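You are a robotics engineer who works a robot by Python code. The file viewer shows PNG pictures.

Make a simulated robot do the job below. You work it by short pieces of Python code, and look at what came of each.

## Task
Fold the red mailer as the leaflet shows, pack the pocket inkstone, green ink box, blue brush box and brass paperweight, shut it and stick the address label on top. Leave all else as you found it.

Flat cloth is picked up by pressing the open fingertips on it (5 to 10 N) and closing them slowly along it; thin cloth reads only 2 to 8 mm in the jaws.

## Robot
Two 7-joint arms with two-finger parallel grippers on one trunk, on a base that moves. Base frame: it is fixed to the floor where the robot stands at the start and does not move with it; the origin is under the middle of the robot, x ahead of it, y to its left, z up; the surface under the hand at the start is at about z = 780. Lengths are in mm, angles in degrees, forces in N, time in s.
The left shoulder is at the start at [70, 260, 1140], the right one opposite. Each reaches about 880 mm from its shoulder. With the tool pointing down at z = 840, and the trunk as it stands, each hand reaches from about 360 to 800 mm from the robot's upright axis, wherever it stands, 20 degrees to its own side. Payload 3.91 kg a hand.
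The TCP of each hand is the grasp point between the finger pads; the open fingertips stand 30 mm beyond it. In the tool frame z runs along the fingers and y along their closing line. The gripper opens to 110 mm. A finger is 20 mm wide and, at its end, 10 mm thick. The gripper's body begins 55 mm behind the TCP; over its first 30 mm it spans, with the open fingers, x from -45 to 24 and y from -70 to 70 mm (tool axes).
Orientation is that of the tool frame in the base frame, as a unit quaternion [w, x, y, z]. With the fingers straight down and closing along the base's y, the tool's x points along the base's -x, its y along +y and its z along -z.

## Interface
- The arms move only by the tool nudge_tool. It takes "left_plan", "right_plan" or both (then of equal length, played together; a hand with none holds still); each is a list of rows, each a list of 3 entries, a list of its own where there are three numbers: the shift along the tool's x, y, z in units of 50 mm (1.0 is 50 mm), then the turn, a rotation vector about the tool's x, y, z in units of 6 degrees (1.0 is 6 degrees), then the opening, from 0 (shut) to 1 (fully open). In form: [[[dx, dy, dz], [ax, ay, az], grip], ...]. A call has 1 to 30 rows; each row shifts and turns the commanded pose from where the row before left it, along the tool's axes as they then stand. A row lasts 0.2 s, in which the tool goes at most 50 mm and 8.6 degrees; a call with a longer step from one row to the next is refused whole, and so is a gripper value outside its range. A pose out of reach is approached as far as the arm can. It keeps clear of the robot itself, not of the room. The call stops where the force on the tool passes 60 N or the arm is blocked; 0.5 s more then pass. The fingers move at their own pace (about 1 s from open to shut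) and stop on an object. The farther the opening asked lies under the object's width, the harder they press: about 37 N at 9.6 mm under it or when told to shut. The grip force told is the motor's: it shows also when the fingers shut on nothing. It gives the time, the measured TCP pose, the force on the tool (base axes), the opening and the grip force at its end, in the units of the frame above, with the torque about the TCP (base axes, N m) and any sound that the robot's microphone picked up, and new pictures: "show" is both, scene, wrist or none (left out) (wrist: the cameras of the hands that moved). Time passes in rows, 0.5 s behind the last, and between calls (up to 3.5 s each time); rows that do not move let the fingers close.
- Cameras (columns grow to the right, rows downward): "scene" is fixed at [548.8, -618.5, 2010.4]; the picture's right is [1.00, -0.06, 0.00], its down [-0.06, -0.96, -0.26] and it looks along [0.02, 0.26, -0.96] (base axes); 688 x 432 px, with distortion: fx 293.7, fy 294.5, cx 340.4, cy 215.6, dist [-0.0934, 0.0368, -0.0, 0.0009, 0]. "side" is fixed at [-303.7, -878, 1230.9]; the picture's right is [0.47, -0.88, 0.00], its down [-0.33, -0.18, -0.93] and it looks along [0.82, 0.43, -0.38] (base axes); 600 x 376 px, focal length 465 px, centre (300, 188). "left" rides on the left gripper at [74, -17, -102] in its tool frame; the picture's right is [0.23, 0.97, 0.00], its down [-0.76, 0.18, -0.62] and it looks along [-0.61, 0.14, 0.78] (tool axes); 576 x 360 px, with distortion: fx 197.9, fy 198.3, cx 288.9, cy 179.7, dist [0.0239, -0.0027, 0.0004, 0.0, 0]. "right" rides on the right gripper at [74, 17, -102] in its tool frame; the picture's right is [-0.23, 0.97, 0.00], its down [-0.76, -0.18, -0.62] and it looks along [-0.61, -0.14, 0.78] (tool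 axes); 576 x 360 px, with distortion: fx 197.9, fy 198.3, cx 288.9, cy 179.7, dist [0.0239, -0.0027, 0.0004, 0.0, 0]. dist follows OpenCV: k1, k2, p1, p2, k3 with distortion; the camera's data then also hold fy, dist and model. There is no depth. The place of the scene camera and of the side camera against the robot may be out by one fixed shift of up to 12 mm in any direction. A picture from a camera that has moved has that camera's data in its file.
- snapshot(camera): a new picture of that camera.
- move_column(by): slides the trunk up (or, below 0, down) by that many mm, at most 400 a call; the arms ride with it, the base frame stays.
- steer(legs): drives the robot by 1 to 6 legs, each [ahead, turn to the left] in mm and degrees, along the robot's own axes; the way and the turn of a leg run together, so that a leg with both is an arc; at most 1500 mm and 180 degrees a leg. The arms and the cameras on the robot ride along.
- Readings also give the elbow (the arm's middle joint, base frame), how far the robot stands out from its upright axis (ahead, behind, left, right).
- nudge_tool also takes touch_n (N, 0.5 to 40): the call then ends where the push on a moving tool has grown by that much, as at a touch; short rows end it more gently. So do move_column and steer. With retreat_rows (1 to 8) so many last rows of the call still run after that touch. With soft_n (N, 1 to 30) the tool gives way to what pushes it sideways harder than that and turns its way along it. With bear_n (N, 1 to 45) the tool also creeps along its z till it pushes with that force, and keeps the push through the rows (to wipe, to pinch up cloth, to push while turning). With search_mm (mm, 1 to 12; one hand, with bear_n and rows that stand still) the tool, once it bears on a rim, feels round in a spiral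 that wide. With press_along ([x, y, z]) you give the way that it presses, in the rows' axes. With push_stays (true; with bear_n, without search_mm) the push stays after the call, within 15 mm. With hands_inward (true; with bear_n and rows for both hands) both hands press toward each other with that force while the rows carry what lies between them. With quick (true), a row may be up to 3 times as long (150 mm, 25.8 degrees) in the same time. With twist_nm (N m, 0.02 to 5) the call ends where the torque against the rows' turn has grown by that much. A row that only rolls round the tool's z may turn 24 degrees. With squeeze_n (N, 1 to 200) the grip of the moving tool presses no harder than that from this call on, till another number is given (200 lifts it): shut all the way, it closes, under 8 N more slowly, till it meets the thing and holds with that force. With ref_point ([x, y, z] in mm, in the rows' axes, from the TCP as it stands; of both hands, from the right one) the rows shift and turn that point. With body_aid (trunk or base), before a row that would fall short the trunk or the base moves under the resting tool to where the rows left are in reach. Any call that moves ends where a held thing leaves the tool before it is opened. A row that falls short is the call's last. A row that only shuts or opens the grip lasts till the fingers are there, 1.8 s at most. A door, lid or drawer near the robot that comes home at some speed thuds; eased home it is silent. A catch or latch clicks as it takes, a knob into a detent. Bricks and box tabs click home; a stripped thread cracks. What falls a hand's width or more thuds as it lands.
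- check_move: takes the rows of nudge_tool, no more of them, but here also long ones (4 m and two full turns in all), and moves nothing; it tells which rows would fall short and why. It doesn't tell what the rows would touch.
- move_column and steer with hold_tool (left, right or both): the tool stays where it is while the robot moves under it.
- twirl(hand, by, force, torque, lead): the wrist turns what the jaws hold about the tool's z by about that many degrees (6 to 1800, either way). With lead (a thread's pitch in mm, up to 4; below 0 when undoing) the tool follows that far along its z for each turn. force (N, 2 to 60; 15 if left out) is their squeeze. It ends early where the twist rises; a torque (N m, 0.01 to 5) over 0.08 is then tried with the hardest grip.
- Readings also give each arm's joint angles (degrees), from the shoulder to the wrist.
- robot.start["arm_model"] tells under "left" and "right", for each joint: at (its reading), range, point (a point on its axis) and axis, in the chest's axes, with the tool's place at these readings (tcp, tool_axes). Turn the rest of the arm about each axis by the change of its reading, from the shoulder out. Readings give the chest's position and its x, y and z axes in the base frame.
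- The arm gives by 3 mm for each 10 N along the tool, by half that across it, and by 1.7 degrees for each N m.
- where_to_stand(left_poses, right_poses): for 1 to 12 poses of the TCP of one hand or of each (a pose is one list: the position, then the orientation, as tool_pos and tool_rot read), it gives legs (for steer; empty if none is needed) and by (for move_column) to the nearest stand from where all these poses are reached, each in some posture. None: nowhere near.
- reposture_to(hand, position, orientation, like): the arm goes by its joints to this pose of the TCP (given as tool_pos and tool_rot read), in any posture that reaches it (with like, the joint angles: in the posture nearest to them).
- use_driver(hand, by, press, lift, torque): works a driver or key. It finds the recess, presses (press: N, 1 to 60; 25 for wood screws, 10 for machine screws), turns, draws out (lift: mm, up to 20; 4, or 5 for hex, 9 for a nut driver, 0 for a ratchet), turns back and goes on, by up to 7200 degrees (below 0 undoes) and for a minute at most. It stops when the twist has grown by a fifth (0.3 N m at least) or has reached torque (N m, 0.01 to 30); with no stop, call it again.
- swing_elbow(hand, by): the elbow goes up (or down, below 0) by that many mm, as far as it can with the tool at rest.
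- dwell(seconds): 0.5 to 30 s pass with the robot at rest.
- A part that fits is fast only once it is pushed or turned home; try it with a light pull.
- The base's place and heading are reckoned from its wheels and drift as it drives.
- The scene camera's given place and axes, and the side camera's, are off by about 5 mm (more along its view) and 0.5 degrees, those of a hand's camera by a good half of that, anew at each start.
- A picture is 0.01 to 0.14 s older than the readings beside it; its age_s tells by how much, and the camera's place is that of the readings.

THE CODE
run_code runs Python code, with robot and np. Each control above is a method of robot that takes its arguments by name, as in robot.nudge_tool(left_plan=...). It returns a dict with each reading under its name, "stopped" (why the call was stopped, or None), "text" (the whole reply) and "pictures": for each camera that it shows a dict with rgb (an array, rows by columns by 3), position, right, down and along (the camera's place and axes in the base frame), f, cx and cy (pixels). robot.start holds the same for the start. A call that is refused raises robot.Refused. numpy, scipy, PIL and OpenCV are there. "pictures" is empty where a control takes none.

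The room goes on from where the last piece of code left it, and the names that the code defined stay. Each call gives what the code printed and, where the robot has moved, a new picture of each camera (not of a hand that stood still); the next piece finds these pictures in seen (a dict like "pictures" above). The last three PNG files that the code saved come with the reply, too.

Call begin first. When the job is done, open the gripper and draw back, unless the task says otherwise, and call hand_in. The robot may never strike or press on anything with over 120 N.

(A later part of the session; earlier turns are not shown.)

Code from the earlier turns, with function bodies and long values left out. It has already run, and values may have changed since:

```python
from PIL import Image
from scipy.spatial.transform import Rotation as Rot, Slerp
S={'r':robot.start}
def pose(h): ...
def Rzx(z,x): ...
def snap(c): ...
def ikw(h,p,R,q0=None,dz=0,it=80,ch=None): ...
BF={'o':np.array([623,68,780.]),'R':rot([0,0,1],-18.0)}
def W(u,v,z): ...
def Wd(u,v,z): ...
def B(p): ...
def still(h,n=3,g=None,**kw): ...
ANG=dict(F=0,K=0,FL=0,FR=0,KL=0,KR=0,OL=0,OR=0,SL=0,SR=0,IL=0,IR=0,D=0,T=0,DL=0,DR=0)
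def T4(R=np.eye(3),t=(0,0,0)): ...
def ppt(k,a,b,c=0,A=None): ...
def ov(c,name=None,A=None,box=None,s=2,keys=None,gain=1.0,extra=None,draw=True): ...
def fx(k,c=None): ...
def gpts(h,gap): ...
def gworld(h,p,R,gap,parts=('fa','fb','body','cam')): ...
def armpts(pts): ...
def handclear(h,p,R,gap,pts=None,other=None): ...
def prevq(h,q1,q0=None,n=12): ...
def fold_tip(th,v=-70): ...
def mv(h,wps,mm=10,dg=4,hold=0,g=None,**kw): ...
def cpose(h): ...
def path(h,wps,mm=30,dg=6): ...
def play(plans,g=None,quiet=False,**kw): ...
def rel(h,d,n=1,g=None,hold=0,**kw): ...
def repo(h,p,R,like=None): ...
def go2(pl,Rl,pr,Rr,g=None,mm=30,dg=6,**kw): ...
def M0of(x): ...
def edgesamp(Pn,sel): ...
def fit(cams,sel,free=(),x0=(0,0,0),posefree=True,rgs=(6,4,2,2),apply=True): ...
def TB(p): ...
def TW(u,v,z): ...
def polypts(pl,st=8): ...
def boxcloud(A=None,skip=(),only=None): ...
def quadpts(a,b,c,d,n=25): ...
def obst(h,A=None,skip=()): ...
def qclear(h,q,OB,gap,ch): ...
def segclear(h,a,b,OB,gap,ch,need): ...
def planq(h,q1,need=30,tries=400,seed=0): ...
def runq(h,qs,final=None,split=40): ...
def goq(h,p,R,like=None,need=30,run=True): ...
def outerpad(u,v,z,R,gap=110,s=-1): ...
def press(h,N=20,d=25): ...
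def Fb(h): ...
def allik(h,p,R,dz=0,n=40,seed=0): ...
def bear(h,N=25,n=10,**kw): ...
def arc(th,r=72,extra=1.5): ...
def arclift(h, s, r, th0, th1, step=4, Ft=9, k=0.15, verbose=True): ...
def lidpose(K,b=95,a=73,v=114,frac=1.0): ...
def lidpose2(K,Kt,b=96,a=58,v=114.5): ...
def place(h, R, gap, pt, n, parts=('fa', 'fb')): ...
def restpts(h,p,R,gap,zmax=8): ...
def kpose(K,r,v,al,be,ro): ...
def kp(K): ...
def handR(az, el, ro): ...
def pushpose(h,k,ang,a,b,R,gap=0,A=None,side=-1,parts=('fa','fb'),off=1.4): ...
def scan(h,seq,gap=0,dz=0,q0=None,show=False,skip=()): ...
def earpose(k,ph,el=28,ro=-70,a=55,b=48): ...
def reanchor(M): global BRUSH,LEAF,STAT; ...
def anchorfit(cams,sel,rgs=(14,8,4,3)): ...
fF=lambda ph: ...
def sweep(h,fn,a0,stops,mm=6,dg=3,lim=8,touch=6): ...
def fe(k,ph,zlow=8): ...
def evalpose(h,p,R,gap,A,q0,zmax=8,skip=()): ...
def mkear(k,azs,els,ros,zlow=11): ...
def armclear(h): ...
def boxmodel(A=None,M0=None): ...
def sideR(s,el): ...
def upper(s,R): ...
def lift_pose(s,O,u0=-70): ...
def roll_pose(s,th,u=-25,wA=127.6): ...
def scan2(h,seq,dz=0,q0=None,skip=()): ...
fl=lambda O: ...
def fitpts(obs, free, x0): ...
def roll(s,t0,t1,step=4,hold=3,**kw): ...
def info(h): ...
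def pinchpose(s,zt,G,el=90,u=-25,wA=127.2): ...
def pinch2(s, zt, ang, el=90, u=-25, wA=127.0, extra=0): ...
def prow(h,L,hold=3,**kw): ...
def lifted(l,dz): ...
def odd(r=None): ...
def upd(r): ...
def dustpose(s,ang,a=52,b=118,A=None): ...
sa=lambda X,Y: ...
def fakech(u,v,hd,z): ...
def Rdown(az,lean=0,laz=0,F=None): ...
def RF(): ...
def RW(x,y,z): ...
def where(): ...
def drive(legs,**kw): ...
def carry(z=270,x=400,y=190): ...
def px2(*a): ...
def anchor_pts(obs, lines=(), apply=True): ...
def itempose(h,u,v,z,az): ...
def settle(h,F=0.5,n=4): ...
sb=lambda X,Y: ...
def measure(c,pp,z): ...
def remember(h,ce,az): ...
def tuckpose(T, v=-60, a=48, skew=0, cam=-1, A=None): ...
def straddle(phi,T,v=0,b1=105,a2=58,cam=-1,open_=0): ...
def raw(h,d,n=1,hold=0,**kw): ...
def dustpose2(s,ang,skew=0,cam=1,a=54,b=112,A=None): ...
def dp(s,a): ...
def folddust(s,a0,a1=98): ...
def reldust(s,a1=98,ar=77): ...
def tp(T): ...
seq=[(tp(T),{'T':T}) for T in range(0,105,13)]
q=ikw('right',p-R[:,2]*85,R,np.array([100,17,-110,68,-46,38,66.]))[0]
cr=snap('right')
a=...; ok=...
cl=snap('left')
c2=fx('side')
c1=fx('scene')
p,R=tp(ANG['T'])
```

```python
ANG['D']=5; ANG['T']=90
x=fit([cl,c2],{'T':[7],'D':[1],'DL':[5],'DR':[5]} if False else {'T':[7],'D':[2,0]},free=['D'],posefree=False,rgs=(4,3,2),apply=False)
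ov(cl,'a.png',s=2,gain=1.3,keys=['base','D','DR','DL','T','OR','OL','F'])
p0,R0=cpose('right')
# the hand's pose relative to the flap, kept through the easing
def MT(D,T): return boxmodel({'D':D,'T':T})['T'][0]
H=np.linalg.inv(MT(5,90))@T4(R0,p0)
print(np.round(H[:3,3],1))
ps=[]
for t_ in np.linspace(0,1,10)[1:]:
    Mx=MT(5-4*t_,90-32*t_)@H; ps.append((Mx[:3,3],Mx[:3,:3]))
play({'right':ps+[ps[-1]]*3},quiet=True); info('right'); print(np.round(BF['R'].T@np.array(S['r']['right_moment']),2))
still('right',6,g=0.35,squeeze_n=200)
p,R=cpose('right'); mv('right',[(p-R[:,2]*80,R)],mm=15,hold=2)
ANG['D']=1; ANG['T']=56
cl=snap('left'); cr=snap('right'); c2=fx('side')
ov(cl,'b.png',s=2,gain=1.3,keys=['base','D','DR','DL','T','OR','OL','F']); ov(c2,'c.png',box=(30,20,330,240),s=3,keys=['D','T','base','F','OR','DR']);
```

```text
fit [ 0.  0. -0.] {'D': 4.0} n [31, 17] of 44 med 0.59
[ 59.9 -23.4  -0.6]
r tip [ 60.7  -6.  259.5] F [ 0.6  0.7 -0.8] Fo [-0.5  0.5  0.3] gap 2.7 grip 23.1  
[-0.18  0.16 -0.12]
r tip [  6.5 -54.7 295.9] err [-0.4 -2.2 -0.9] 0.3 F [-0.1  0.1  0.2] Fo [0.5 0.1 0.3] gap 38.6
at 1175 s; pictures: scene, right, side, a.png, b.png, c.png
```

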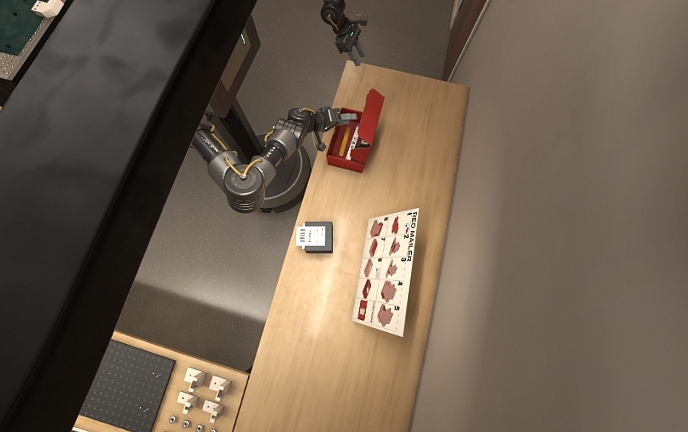

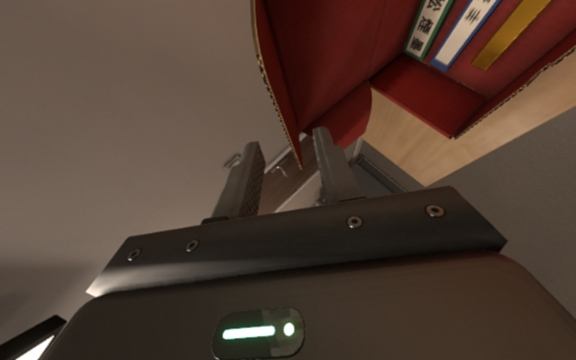

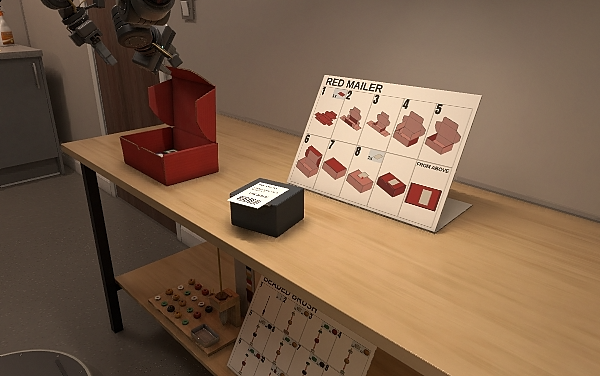

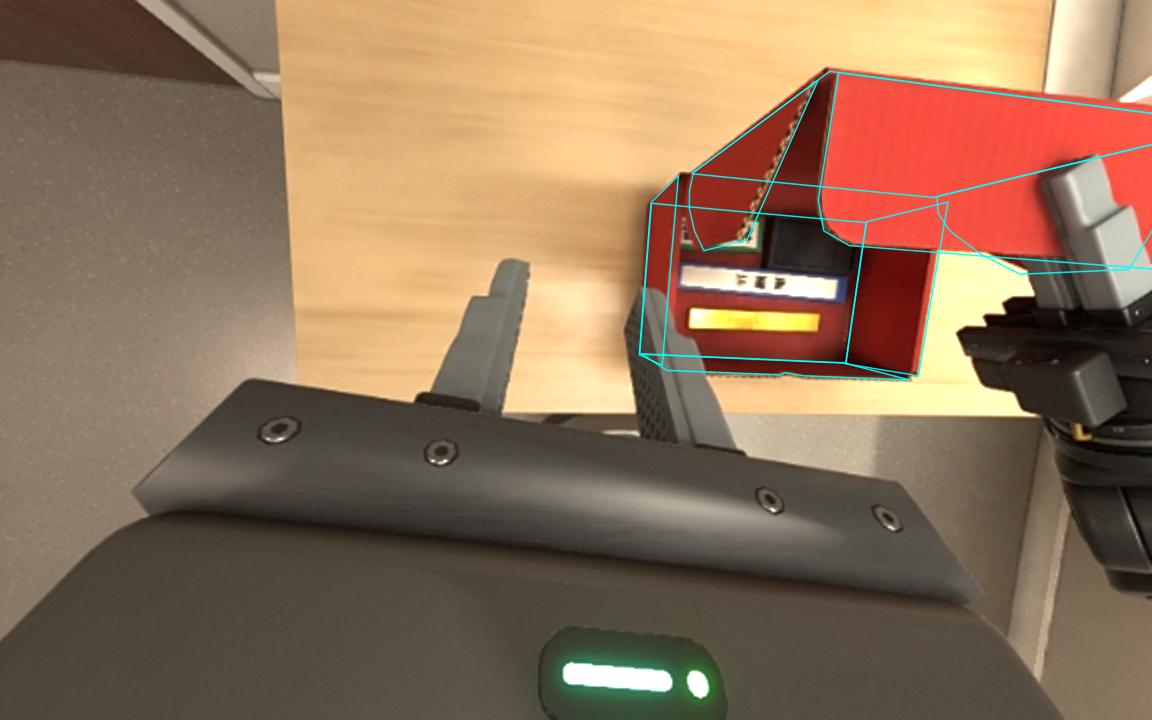

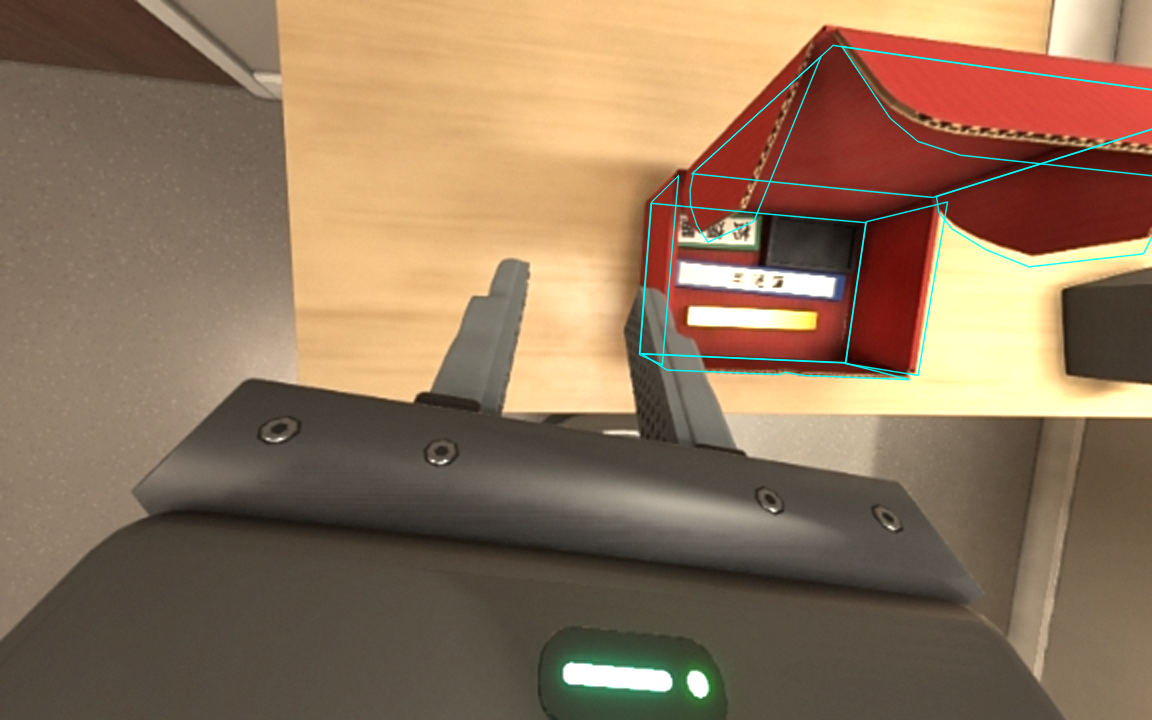

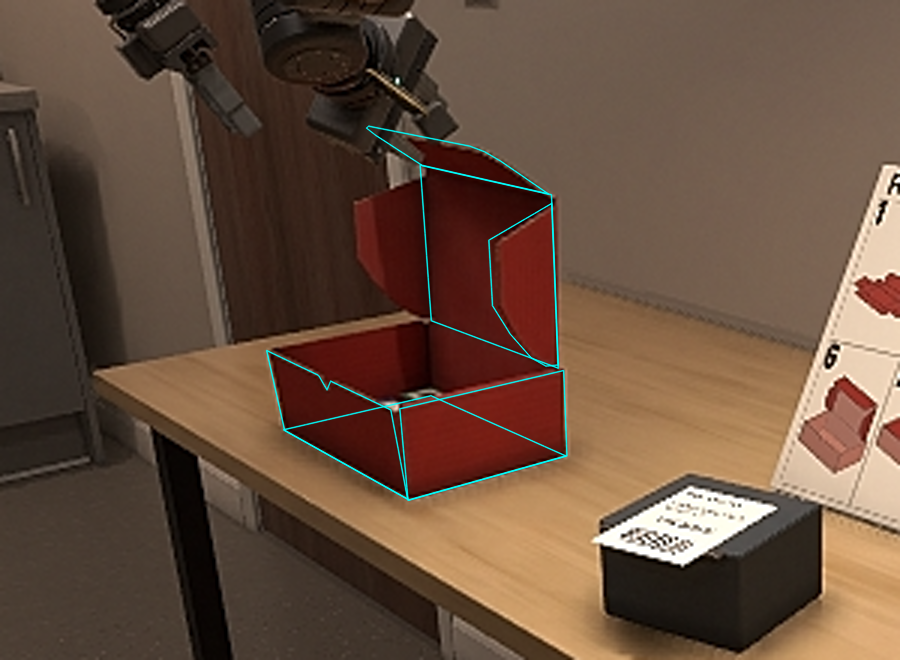

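```python
ANG.update(D=-1.5,T=54)
mv('right',[(W(-70,-200,330),None)],mm=20,hold=1)
c1=fx('scene'); c2=fx('side'); cl=snap('left'); cr=snap('right')
x=fit([cl,cr,c2],{'F':[0,1,4,5],'OL':[0,2,3],'OR':[0,2,3],'DR':[1,2,3,4],'T':[7]},free=['D'],rgs=(4,3,2),apply=True)
ov(cl,'a.png',s=2,gain=1.3,keys=['base','D','DR','DL','T','OR','OL','F']); ov(cr,'b.png',s=2,gain=1.3,keys=['base','D','DR','DL','T','OR','OL','F'])
def lidA(phi,T=None): 
    A={'D':(180-phi)-ANG['K']}
    if T is not None: A['T']=T
    return A
def closepose(phi,T,b1,a2=None,tilt=None,G=None,v=15,cam=1,off=0):
    # back finger's pad edge on the lid at b1; tilt>0: hand leans back (+u)
    A=lidA(phi,T); Pn=boxmodel(A); MD,MT_=Pn['D'][0],Pn['T'][0]; ev=Wd(0,1,0)
    P1=MD[:3,3]+MD[:3,0]*b1-MD[:3,2]*(1.4+off)+ev*v
    if a2 is not None:
        P2=MT_[:3,3]+MT_[:3,0]*a2-MT_[:3,2]*1.4+ev*v; d=B(P2)-B(P1); t0=np.degrees(np.arctan2(d[2],-d[0])); G0=np.linalg.norm(d)
        tilt=t0 if tilt is None else tilt; G=G0 if G is None else G
    y=Wd(-np.cos(np.radians(tilt)),0,np.sin(np.radians(tilt))); z=-Wd(np.sin(np.radians(tilt)),0,np.cos(np.radians(tilt)))
    return P1+y*G/2-z*30,Rzx(z,ev*cam),G,A
seq=[closepose(ph,54,126,tilt=18,G=110) for ph in (95,80,65,50,44)]+[closepose(ph,T,112,52) for ph,T in [(43,54),(40,70),(37,88),(34,103),(24,103)]]+[closepose(ph,95,112,tilt=t_,G=100) for ph,t_ in [(20,-25),(10,-12),(0,0)]]
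for s_ in seq: print(np.round(B(s_[0])),np.round(BF['R'].T@s_[1][:,2],2),round(s_[2]),'Ttip',np.round(B(ppt('T',76,0,0,s_[3]))))
for dz in (0,-60,60):
    print(dz,scan('left',[((s_[0],s_[1]),s_[3]) for s_ in seq],gap=100,dz=dz,q0=np.array([105,10,-120,70,-60,30,70.]),skip=('D','T'),show=(dz==0)))
```

```text
r tip [ -48.8 -183.6  316. ] err [ 1.  -0.9  0. ] 0.4 F [0.4 0.  0.3] Fo [ 0.5  0.2 -0.3] gap 38.6 
fit [4.8 4.2 0.7] {'D': -0.6} n [79, 25, 67] of 108 med 0.68
[ 54.  15. 254.] [-0.31  0.   -0.95] 110 Ttip [ 41.  -0. 289.]
[ 21.  15. 253.] [-0.31  0.   -0.95] 110 Ttip [-11.  -0. 271.]
[-11.  15. 244.] [-0.31  0.   -0.95] 110 Ttip [-56.  -0. 240.]
[-39.  15. 226.] [-0.31  0.   -0.95] 110 Ttip [-92.  -0. 198.]
[-48.  15. 217.] [-0.31  0.   -0.95] 110 Ttip [-103.   -0.  179.]
[-32.  15. 200.] [-0.24  0.   -0.97] 87 Ttip [-105.   -0.  176.]
[-40.  15. 188.] [-0.03  0.   -1.  ] 81 Ttip [-101.   -0.  146.]
[-45.  15. 174.] [ 0.19 -0.   -0.98] 72 Ttip [-89.  -0. 118.]
[-48.  15. 163.] [ 0.39 -0.   -0.92] 63 Ttip [-73.  -0. 100.]
[-60.  15. 138.] [ 0.54 -0.   -0.84] 63 Ttip [-73.  -0.  72.]
[-78.  15. 129.] [ 0.42 -0.   -0.91] 100 Ttip [-82.  -0.  63.]
[-81.  15. 123.] [ 0.21 -0.   -0.98] 100 Ttip [-76.  -0.  35.]
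[-78.  15. 115.] [ 0.  0. -1.] 100 Ttip [-66.  -0.   8.]
{'D': -1.9895543143647956, 'T': 54} [ 54.  15. 254.] [ 104.  -19. -147.   40.  -43.   76.   77.] [ 95.   0.  91. 286. 179.]
{'D': 13.010445685635204, 'T': 54} [ 21.  15. 253.] [ 105.  -16. -142.   49.  -60.   63.   68.] [  0.   5.  91. 285. 164.]
{'D': 28.010445685635204, 'T': 54} [-11.  15. 244.] [ 105.  -10. -131.   61.  -63.   51.   72.] [  0.  13.  92. 276. 155.]
{'D': 43.010445685635204, 'T': 54} [-39.  15. 226.] [ 104.   -6. -126.   70.  -62.   43.   79.] [  0.  17.  93. 258. 151.]
{'D': 49.010445685635204, 'T': 54} [-48.  15. 217.] [ 103.   -5. -125.   73.  -61.   41.   80.] [  0.  18.  94. 250. 151.]
{'D': 50.010445685635204, 'T': 54} [-32.  15. 200.] [ 101.   -5. -125.   71.  -62.   35.   79.] [  0.  18.  95. 238. 155.]
{'D': 53.010445685635204, 'T': 70} [-40.  15. 188.] [ 101.   -1. -120.   84.  -61.   16.   88.] [  0.  22.  95. 240. 149.]
{'D': 56.010445685635204, 'T': 88} [-45.  15. 174.] [ 100.   -1. -119.   95.  -61.   -4.   96.] [  0.  22.  77. 216. 150.]
{'D': 59.010445685635204, 'T': 103} [-48.  15. 163.] [  98.   -2. -121.  101.  -64.  -20.  105.] [  0.  20.  54. 188. 152.]
{'D': 69.0104456856352, 'T': 103} [-60.  15. 138.] [  94.   -6. -124.  105.  -69.  -35.  115.] [  0.  15.  27. 149. 148.]
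{'D': 73.0104456856352, 'T': 95} [-78.  15. 129.] [  93.   -5. -122.  104.  -66.  -28.  111.] [  0.  18.  41. 151. 154.]
{'D': 83.0104456856352, 'T': 95} [-81.  15. 123.] [  93.   -1. -120.   98.  -62.  -13.  100.] [  0.  22.  50. 163. 151.]
{'D': 93.0104456856352, 'T': 95} [-78.  15. 115.] [  91.   -1. -119.   89.  -61.    2.   91.] [  0.  22.  50. 170. 146.]
0 {'err': 95, 'marg': 0, 'clear': 27, 'zmin': 149, 'other': 146, 'q0': [105, 10, -120, 70, -60, 30, 70]}
-60 {'err': 98, 'marg': 0, 'clear': 27, 'zmin': 149, 'other': 146, 'q0': [105, 10, -120, 70, -60, 30, 70]}
60 {'err': 114, 'marg': 0, 'clear': 27, 'zmin': 149, 'other': 146, 'q0': [105, 10, -120, 70, -60, 30, 70]}
at 1177 s; pictures: scene, right, side, a.png, b.png
```

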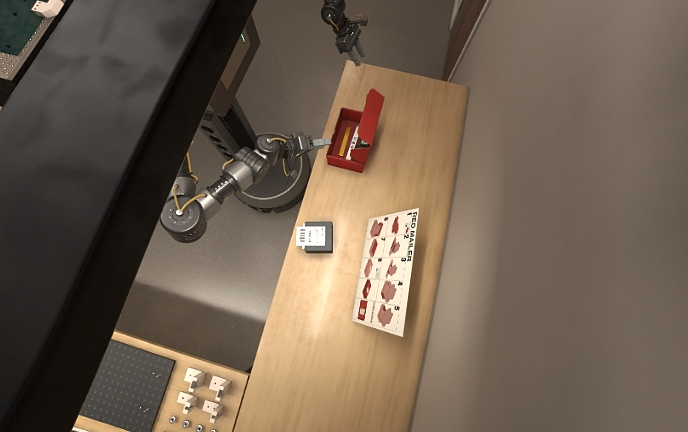

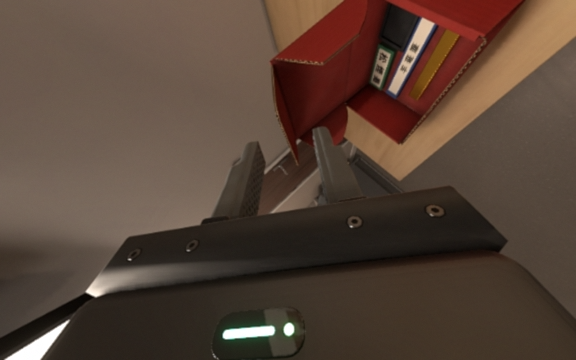

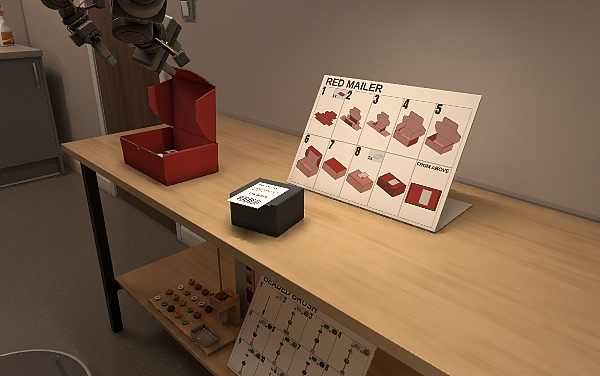

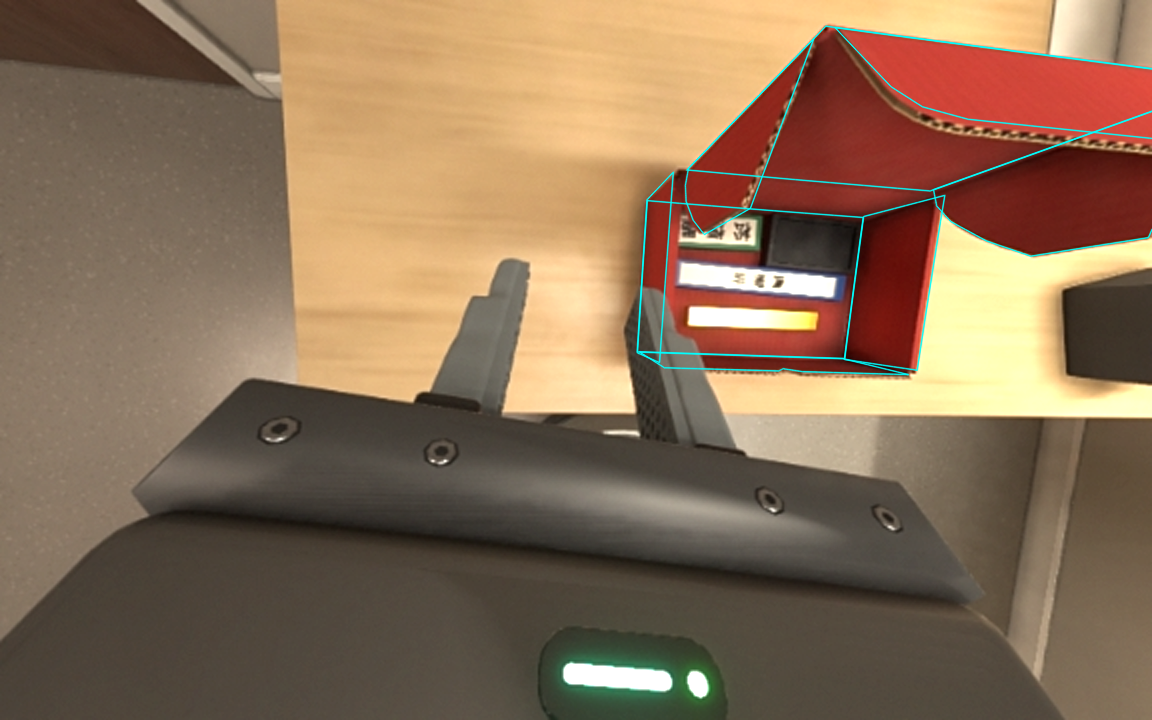

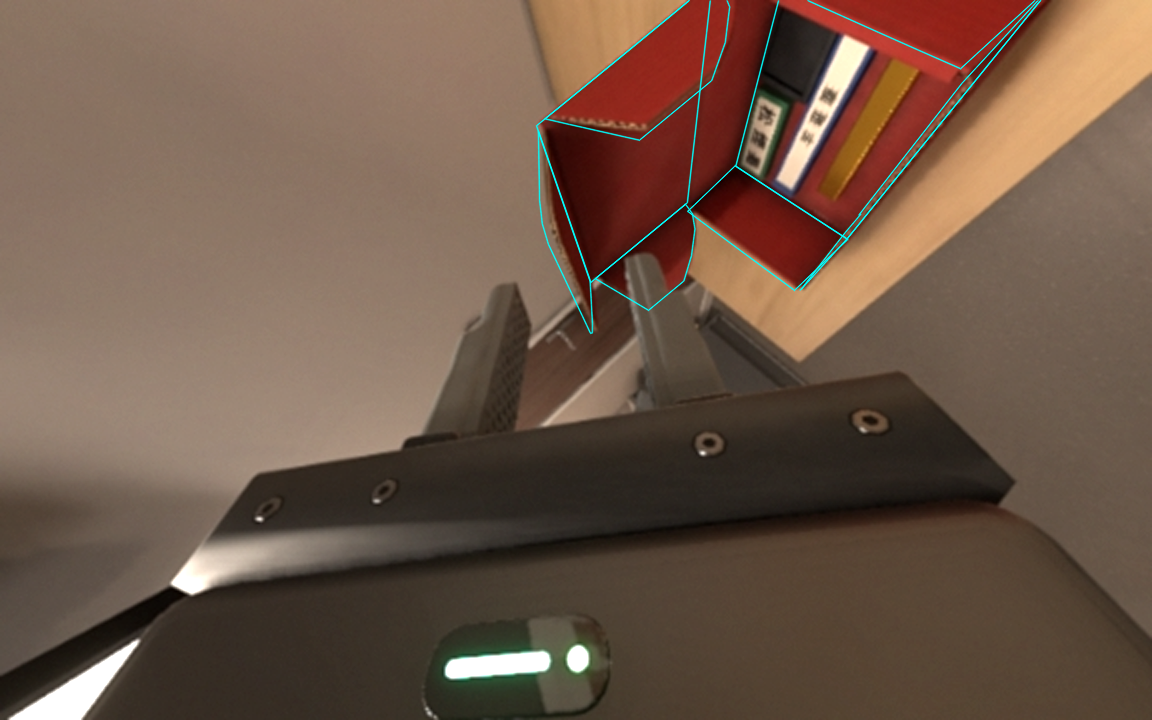

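```python
ANG['T']=58; BF['o']=W(-1.5,-1,0)
u,v,hd=where(); print('box in T',TB(BF['o']))
def mkseq(v=15,tl=16):
    return [closepose(ph,58,126,tilt=tl,G=110,v=v) for ph in (97,80,65,50,42)]+[closepose(ph,T,112,52,v=v) for ph,T in [(42,58),(40,70),(37,88),(34,103),(24,103)]]+[closepose(ph,95,112,tilt=t_,G=100,v=v) for ph,t_ in [(20,-25),(10,-12),(0,0)]]
S0=S['r']
for (du,hh) in [(0,0),(50,0),(80,0),(0,-15),(50,-15),(50,-25)]:
    cp,cR=fakech(u+du,v,hd+hh,1275); S['r']=dict(S0); S['r']['chest position']=cp; S['r']['chest axes']=cR.T
    print(du,hh,scan('left',[((s_[0],s_[1]),s_[3]) for s_ in mkseq()],gap=100,q0=np.array([105,10,-120,70,-60,30,70.]),skip=('D','T')))
S['r']=S0
```

```text
robot T [-540.    2.] heading -1.9 out [536.0, 284.0, 546.0, 653.0]
box in T [22.74230715 -4.19299056  0.        ]
0 0 {'err': 81, 'marg': 0, 'clear': 27, 'zmin': 149, 'other': 145, 'q0': [105, 10, -120, 70, -60, 30, 70]}
50 0 {'err': 0, 'marg': 10, 'clear': 27, 'zmin': 149, 'other': 138, 'q0': [105, 10, -120, 70, -60, 30, 70]}
80 0 {'err': 0, 'marg': 5, 'clear': 27, 'zmin': 149, 'other': 133, 'q0': [105, 10, -120, 70, -60, 30, 70]}
0 -15 {'err': 0, 'marg': 12, 'clear': 27, 'zmin': 149, 'other': 132, 'q0': [105, 10, -120, 70, -60, 30, 70]}
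50 -15 {'err': 0, 'marg': 9, 'clear': 27, 'zmin': 149, 'other': 126, 'q0': [105, 10, -120, 70, -60, 30, 70]}
50 -25 {'err': 5, 'marg': 0, 'clear': 27, 'zmin': 149, 'other': 119, 'q0': [105, 10, -120, 70, -60, 30, 70]}
at 1177 s; pictures: none, as the robot has not moved
```

```python
drive([(42,0)])
Ro_=handR(-105,32,180); po=W(-105,-220,175)
sols=allik('right',po,Ro_,n=20)
for q,m,pts in sols[:4]: print(np.round(q),round(m),np.round(B(pts[3])))
still('right',3,g=1.0)
qn=np.array(S['r']['right_joint angles'])
q=min([s_ for s_ in sols if s_[1]>15],key=lambda s_:np.abs(s_[0]-qn).sum())[0]
goq('right',po,Ro_,like=q,need=40)
cl=snap('left'); cr=snap('right')
x=anchorfit([cl,cr],{'F':[0,1,4,5],'OL':[0,2,3],'OR':[0,2,3],'DR':[1,2,3,4],'T':[7]},rgs=(6,4,3,2))
ov(cl,'a.png',s=2,gain=1.3,keys=['base','D','DR','DL','T','OR','OL','F']); ov(cr,'b.png',s=2,gain=1.3,keys=['base','D','DR','DL','T','OR','OL','F']);
```

```text
drive None []
robot T [-501.   -1.] heading -1.6 out [534.0, 284.0, 546.0, 654.0]
[ 25.  59. -40. 119. -47.   5.  50.] 25 [-355. -576.  317.]
[ 38.  64. -60. 119. -35.   7.  52.] 25 [-339. -592.  359.]
[ 64.  66. -98. 120. -17.   8.  55.] 24 [-307. -598.  417.]
[  73.   65. -111.  120.  -11.    8.   56.] 24 [-294. -596.  437.]
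goal q [ 57.  66. -88. 120. -21.   7.  54.] err 0.0 margin 24
direct; clear 102 70 94
right repo None [ -57.2 -203.4  245.3] [74.5, 64.6, -96.6, 129.0, -18.9, -12.7, 40.9]
right repo None [-105.1 -220.5  175.3] [55.8, 66.3, -86.6, 120.0, -21.8, 7.4, 53.9]
fit [-0.4 -2.3  0.1] {} n [68, 36] of 108 med 0.37
at 1183 s; pictures: scene, right, left, side, a.png, b.png
```

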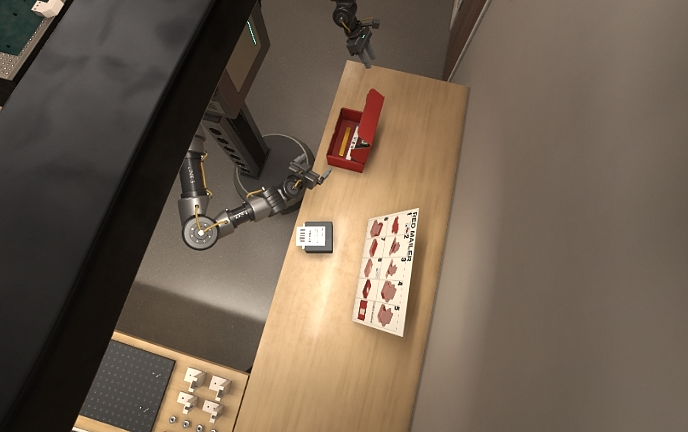

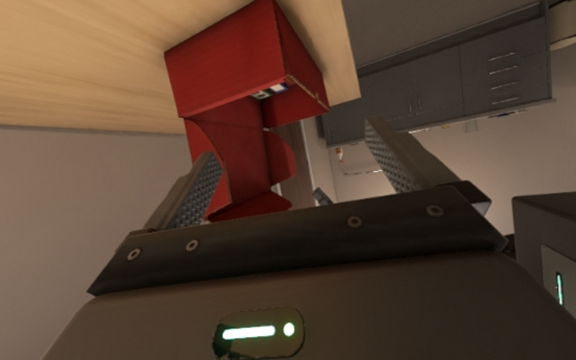

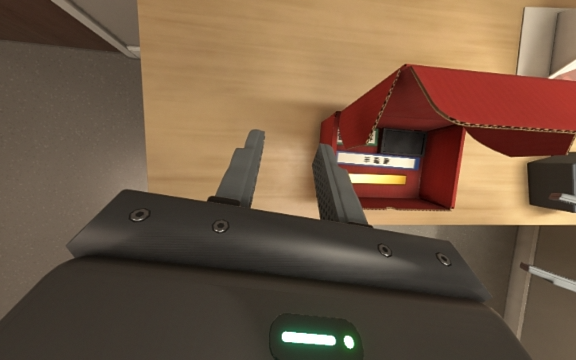

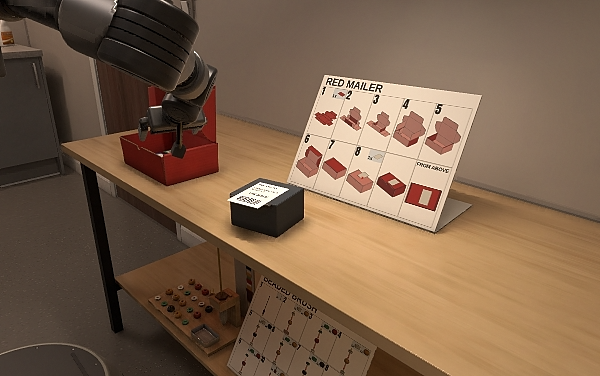

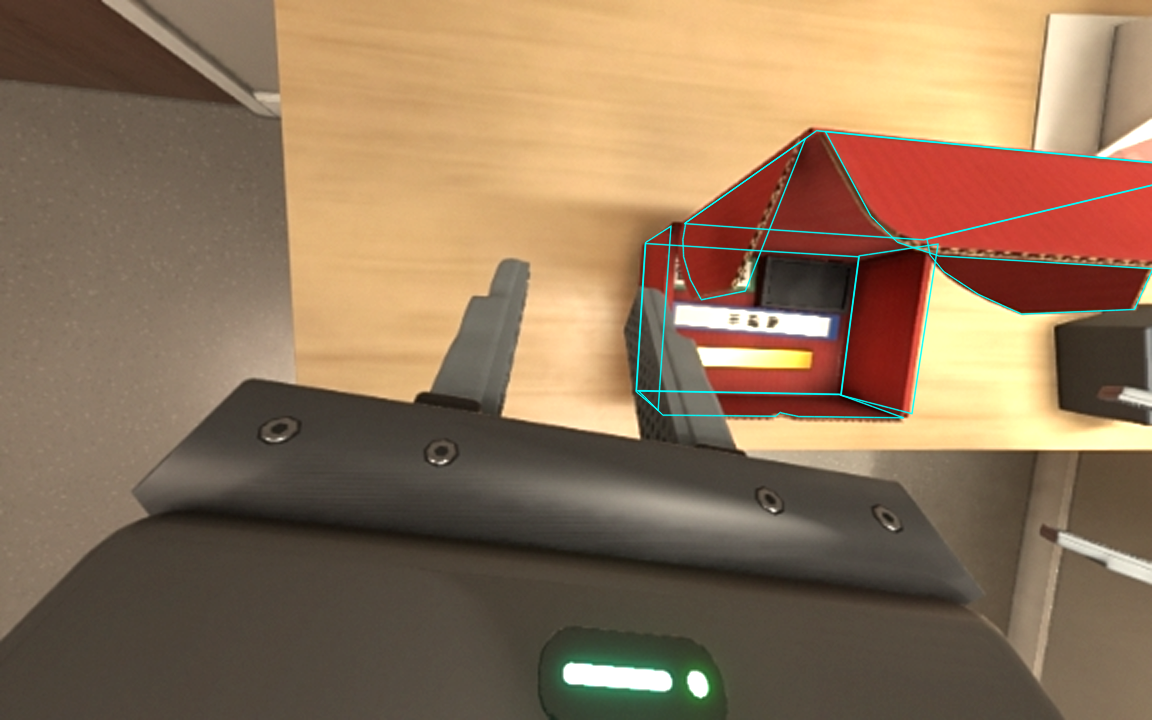

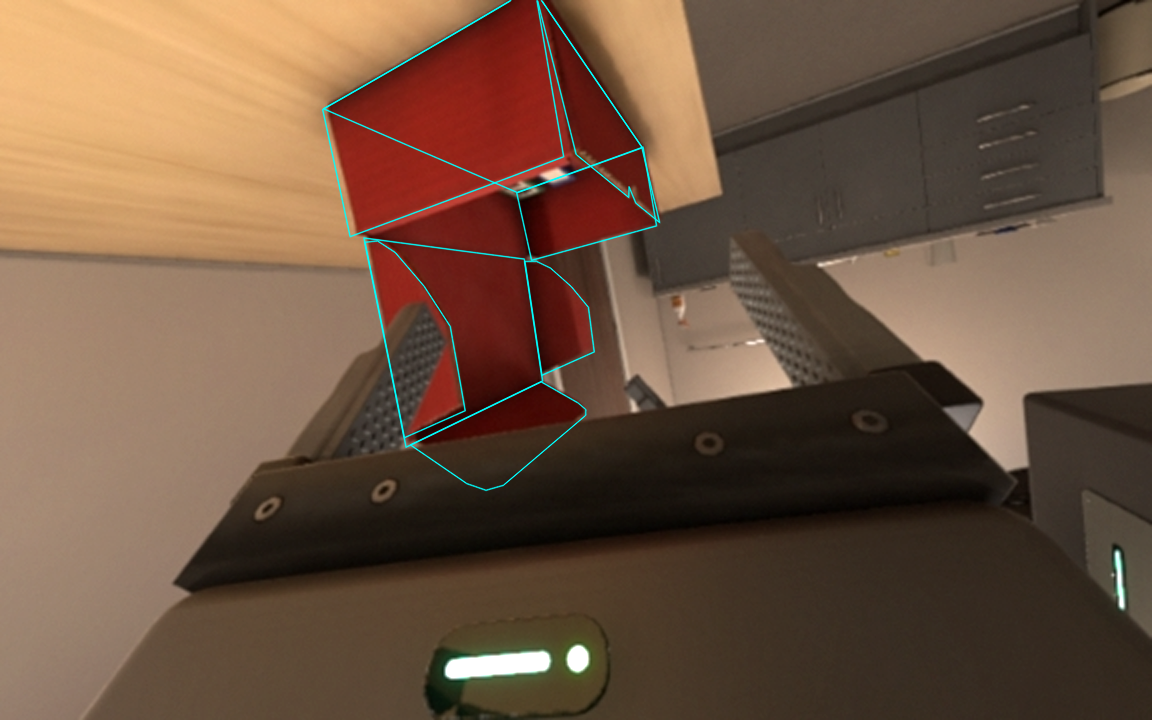

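```python
still('left',4,g=1.0)
phi0=180-ANG['K']-ANG['D']; print(phi0)
p,R,G,A=closepose(phi0,58,126,tilt=15,G=110,off=8,v=20)
pa=p-R[:,2]*35+Wd(0,170,0)
qa,e,m,_=ikw('left',pa,R,np.array([108,15,-122,65,-60,50,65.])); print(np.round(qa),e,m)
print(scan('left',[((pa,R),{}),((p-R[:,2]*35+Wd(0,90,0),R),{}),((p-R[:,2]*30,R),{}),((p,R),{})],gap=110,q0=qa,show=True))
goq('left',pa,R,like=qa,need=25)
mv('left',[(p-R[:,2]*30,R)],mm=12,hold=2,touch_n=6)
cl=snap('left'); cr=snap('right')
def ov2(c,name,A=None,box=(130,0,400,260),s=4,**kw):
    im=ov(c,None,A=A,box=box,s=s,**kw); Image.fromarray(im[::-1,::-1].copy()).save(name)
ov(cl,'a.png',s=2,gain=1.3,keys=['base','D','DR','DL','T','OR','OL','F']); ov2(cr,'b.png',gain=1.5,draw=False); print(S['r']['left_joint angles'])
```

```text
93.64193485789886
[ 112.   10. -133.   72.  -68.   45.   58.] 3.250656455072552e-06 13.846324112979687
{} [ 65. 190. 285.] [ 112.   10. -133.   72.  -68.   45.   58.] [  0.  14.  73. 321. 397.]
{} [ 65. 110. 285.] [ 111.    1. -133.   66.  -66.   49.   64.] [  0.  14.  26. 321. 323.]
{} [ 64.  20. 281.] [ 109.  -12. -136.   55.  -63.   57.   69.] [  0.  11.  23. 316. 238.]
{} [ 56.  20. 252.] [ 106.  -11. -133.   57.  -64.   51.   70.] [  0.  12.  14. 287. 227.]
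{'err': 0, 'marg': 11, 'clear': 14, 'zmin': 287, 'other': 227, 'q0': [112, 10, -133, 72, -68, 45, 58]}
goal q [ 112.   10. -133.   72.  -68.   45.   58.] err 0.0 margin 14
direct; clear 65 59 67
left repo None [ 39.9 239.5 266.1] [113.9, 24.7, -126.0, 101.4, -65.8, 9.1, 23.9]
left repo None [ 66.1 190.2 285.5] [110.6, 11.0, -130.5, 70.5, -71.1, 43.8, 55.8]
l tip [ 55.6  19.2 252.6] err [-0.6 -0.7  1. ] 0.3 F [ 0.9 -0.4 -0.6] Fo [ 0.4 -0.3  0.6] gap 109.9 
[105.9, -13.1, -132.0, 48.7, -72.7, 54.7, 60.1]
at 1195 s; pictures: scene, left, side, a.png, b.png
```

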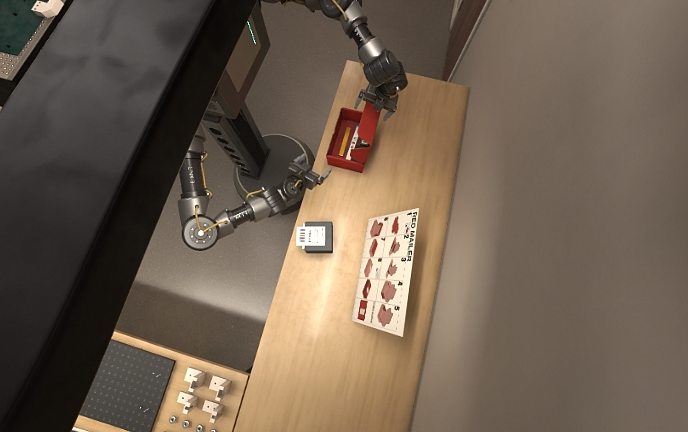

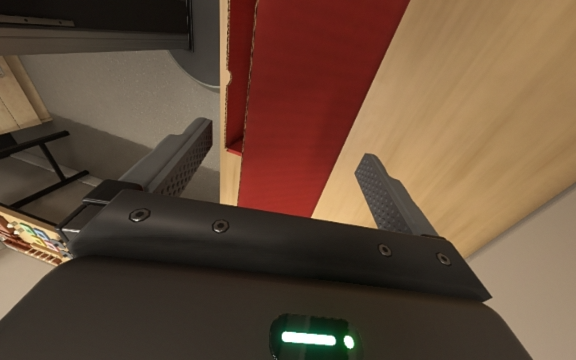

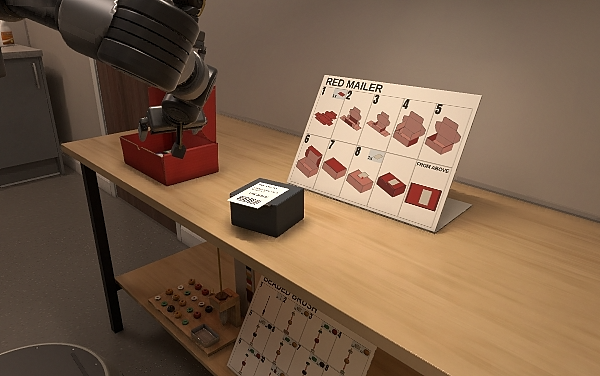

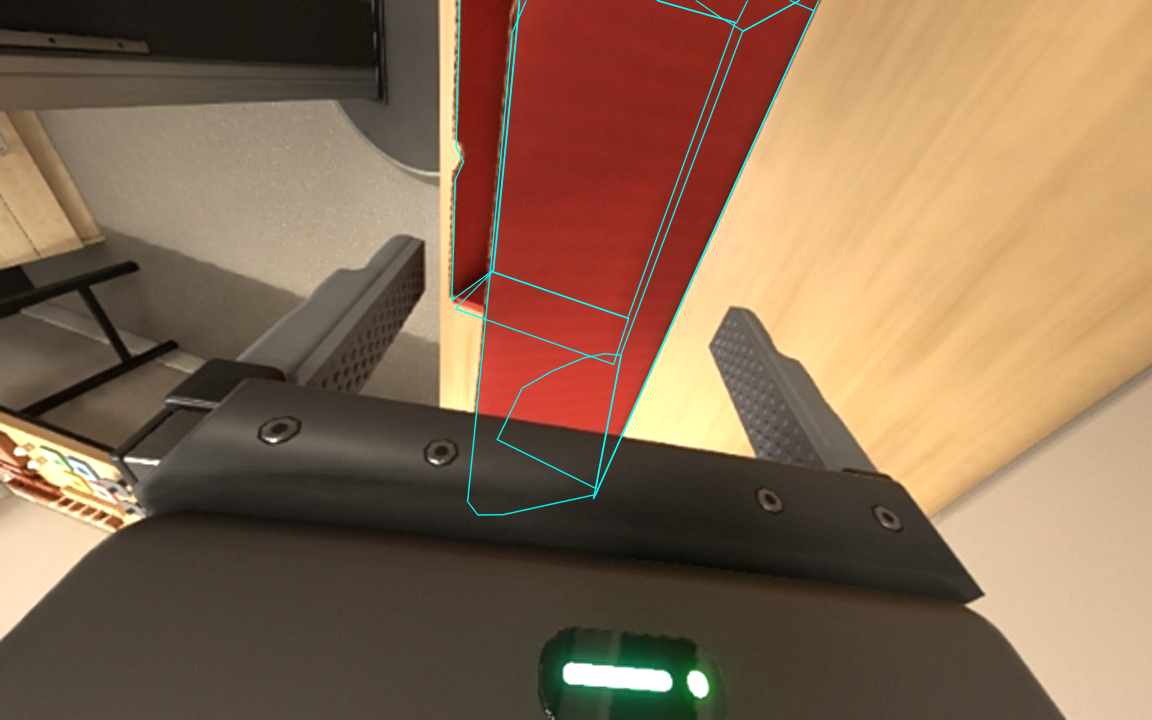

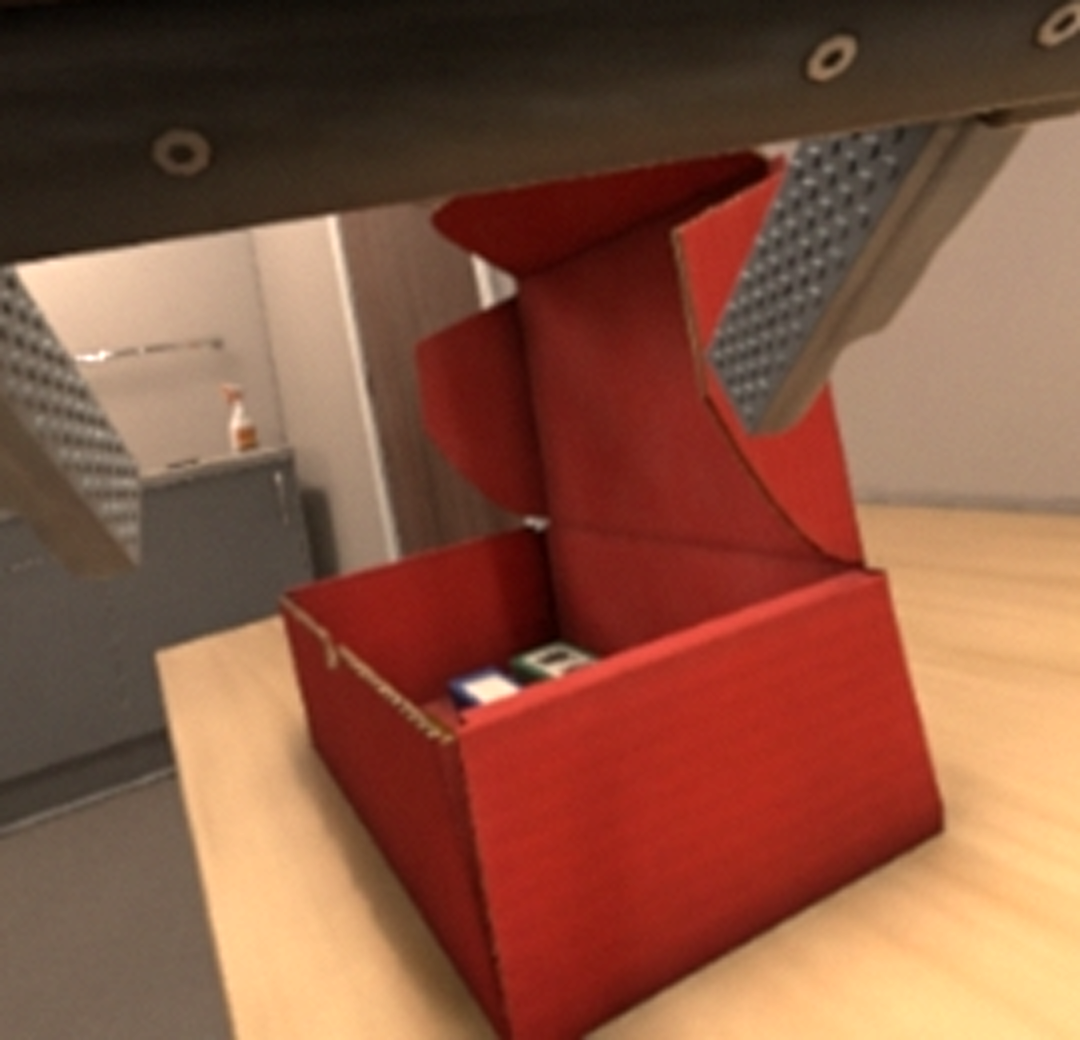

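```python
def crow(L,hold=4,**kw):
    L=list(L)+[L[-1]]*hold
    play({'left':[(l[0],l[1]) for l in L]},g={'left':[min(1,max(0,l[2])/110) for l in L]},quiet=True,**kw)
    r=S['r']; mf=BF['R'].T@np.array(r.get('left_mean force',r['left_wrist_force']))
    print('phi',round(180-ANG['K']-L[-1][3]['D']),'T',round(L[-1][3]['T']),'err',np.round(B(pose('left')[0])-B(L[-1][0]),1),'Fmean',np.round(mf,1),'gap',r['left_finger_gap'],'cmd',round(L[-1][2],1),'grip',r['left_gripper_force']); return mf
mv('left',[(p,R)],mm=8,hold=2,touch_n=6)
ph=phi0+3.5
for p1 in (88,80,73,66):
    mf=crow([closepose(x,58,126,tilt=15,G=110,v=20) for x in np.linspace(ph,p1,5)[1:]]); ph=p1
    if np.linalg.norm(mf)>3.5 or S['r']['stopped']: break
cr=snap('right'); ov2(cr,'b.png',gain=1.5,draw=False); ov2(cr,'c.png',A=lidA(ph),gain=1.5,keys=['D','T','DR','DL','F','OR','base']);
```

```text
l tip [ 49.9  19.1 223.8] err [ 1.4 -0.9  1.2] 0.3 F [0.8 0.5 0.3] Fo [-0.  -0.5  0.6] gap 109.9 
phi 88 T 58 err [ 0.4  0.2 -0.1] Fmean [ 1. -0. -0.] gap 109.9 cmd 110 grip 0.2
phi 80 T 58 err [-1.3 -0.  -0.3] Fmean [ 0.6 -0.   0.7] gap 110.0 cmd 110 grip 0.6
phi 73 T 58 err [1.1 0.7 0.4] Fmean [ 1.1 -0.7  0.7] gap 110.0 cmd 110 grip 0.4
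phi 66 T 58 err [ 0.2 -1.2 -0.3] Fmean [2.3 0.1 2.4] gap 110.0 cmd 110 grip 0.8
at 1204 s; pictures: scene, left, side, b.png, c.png
```

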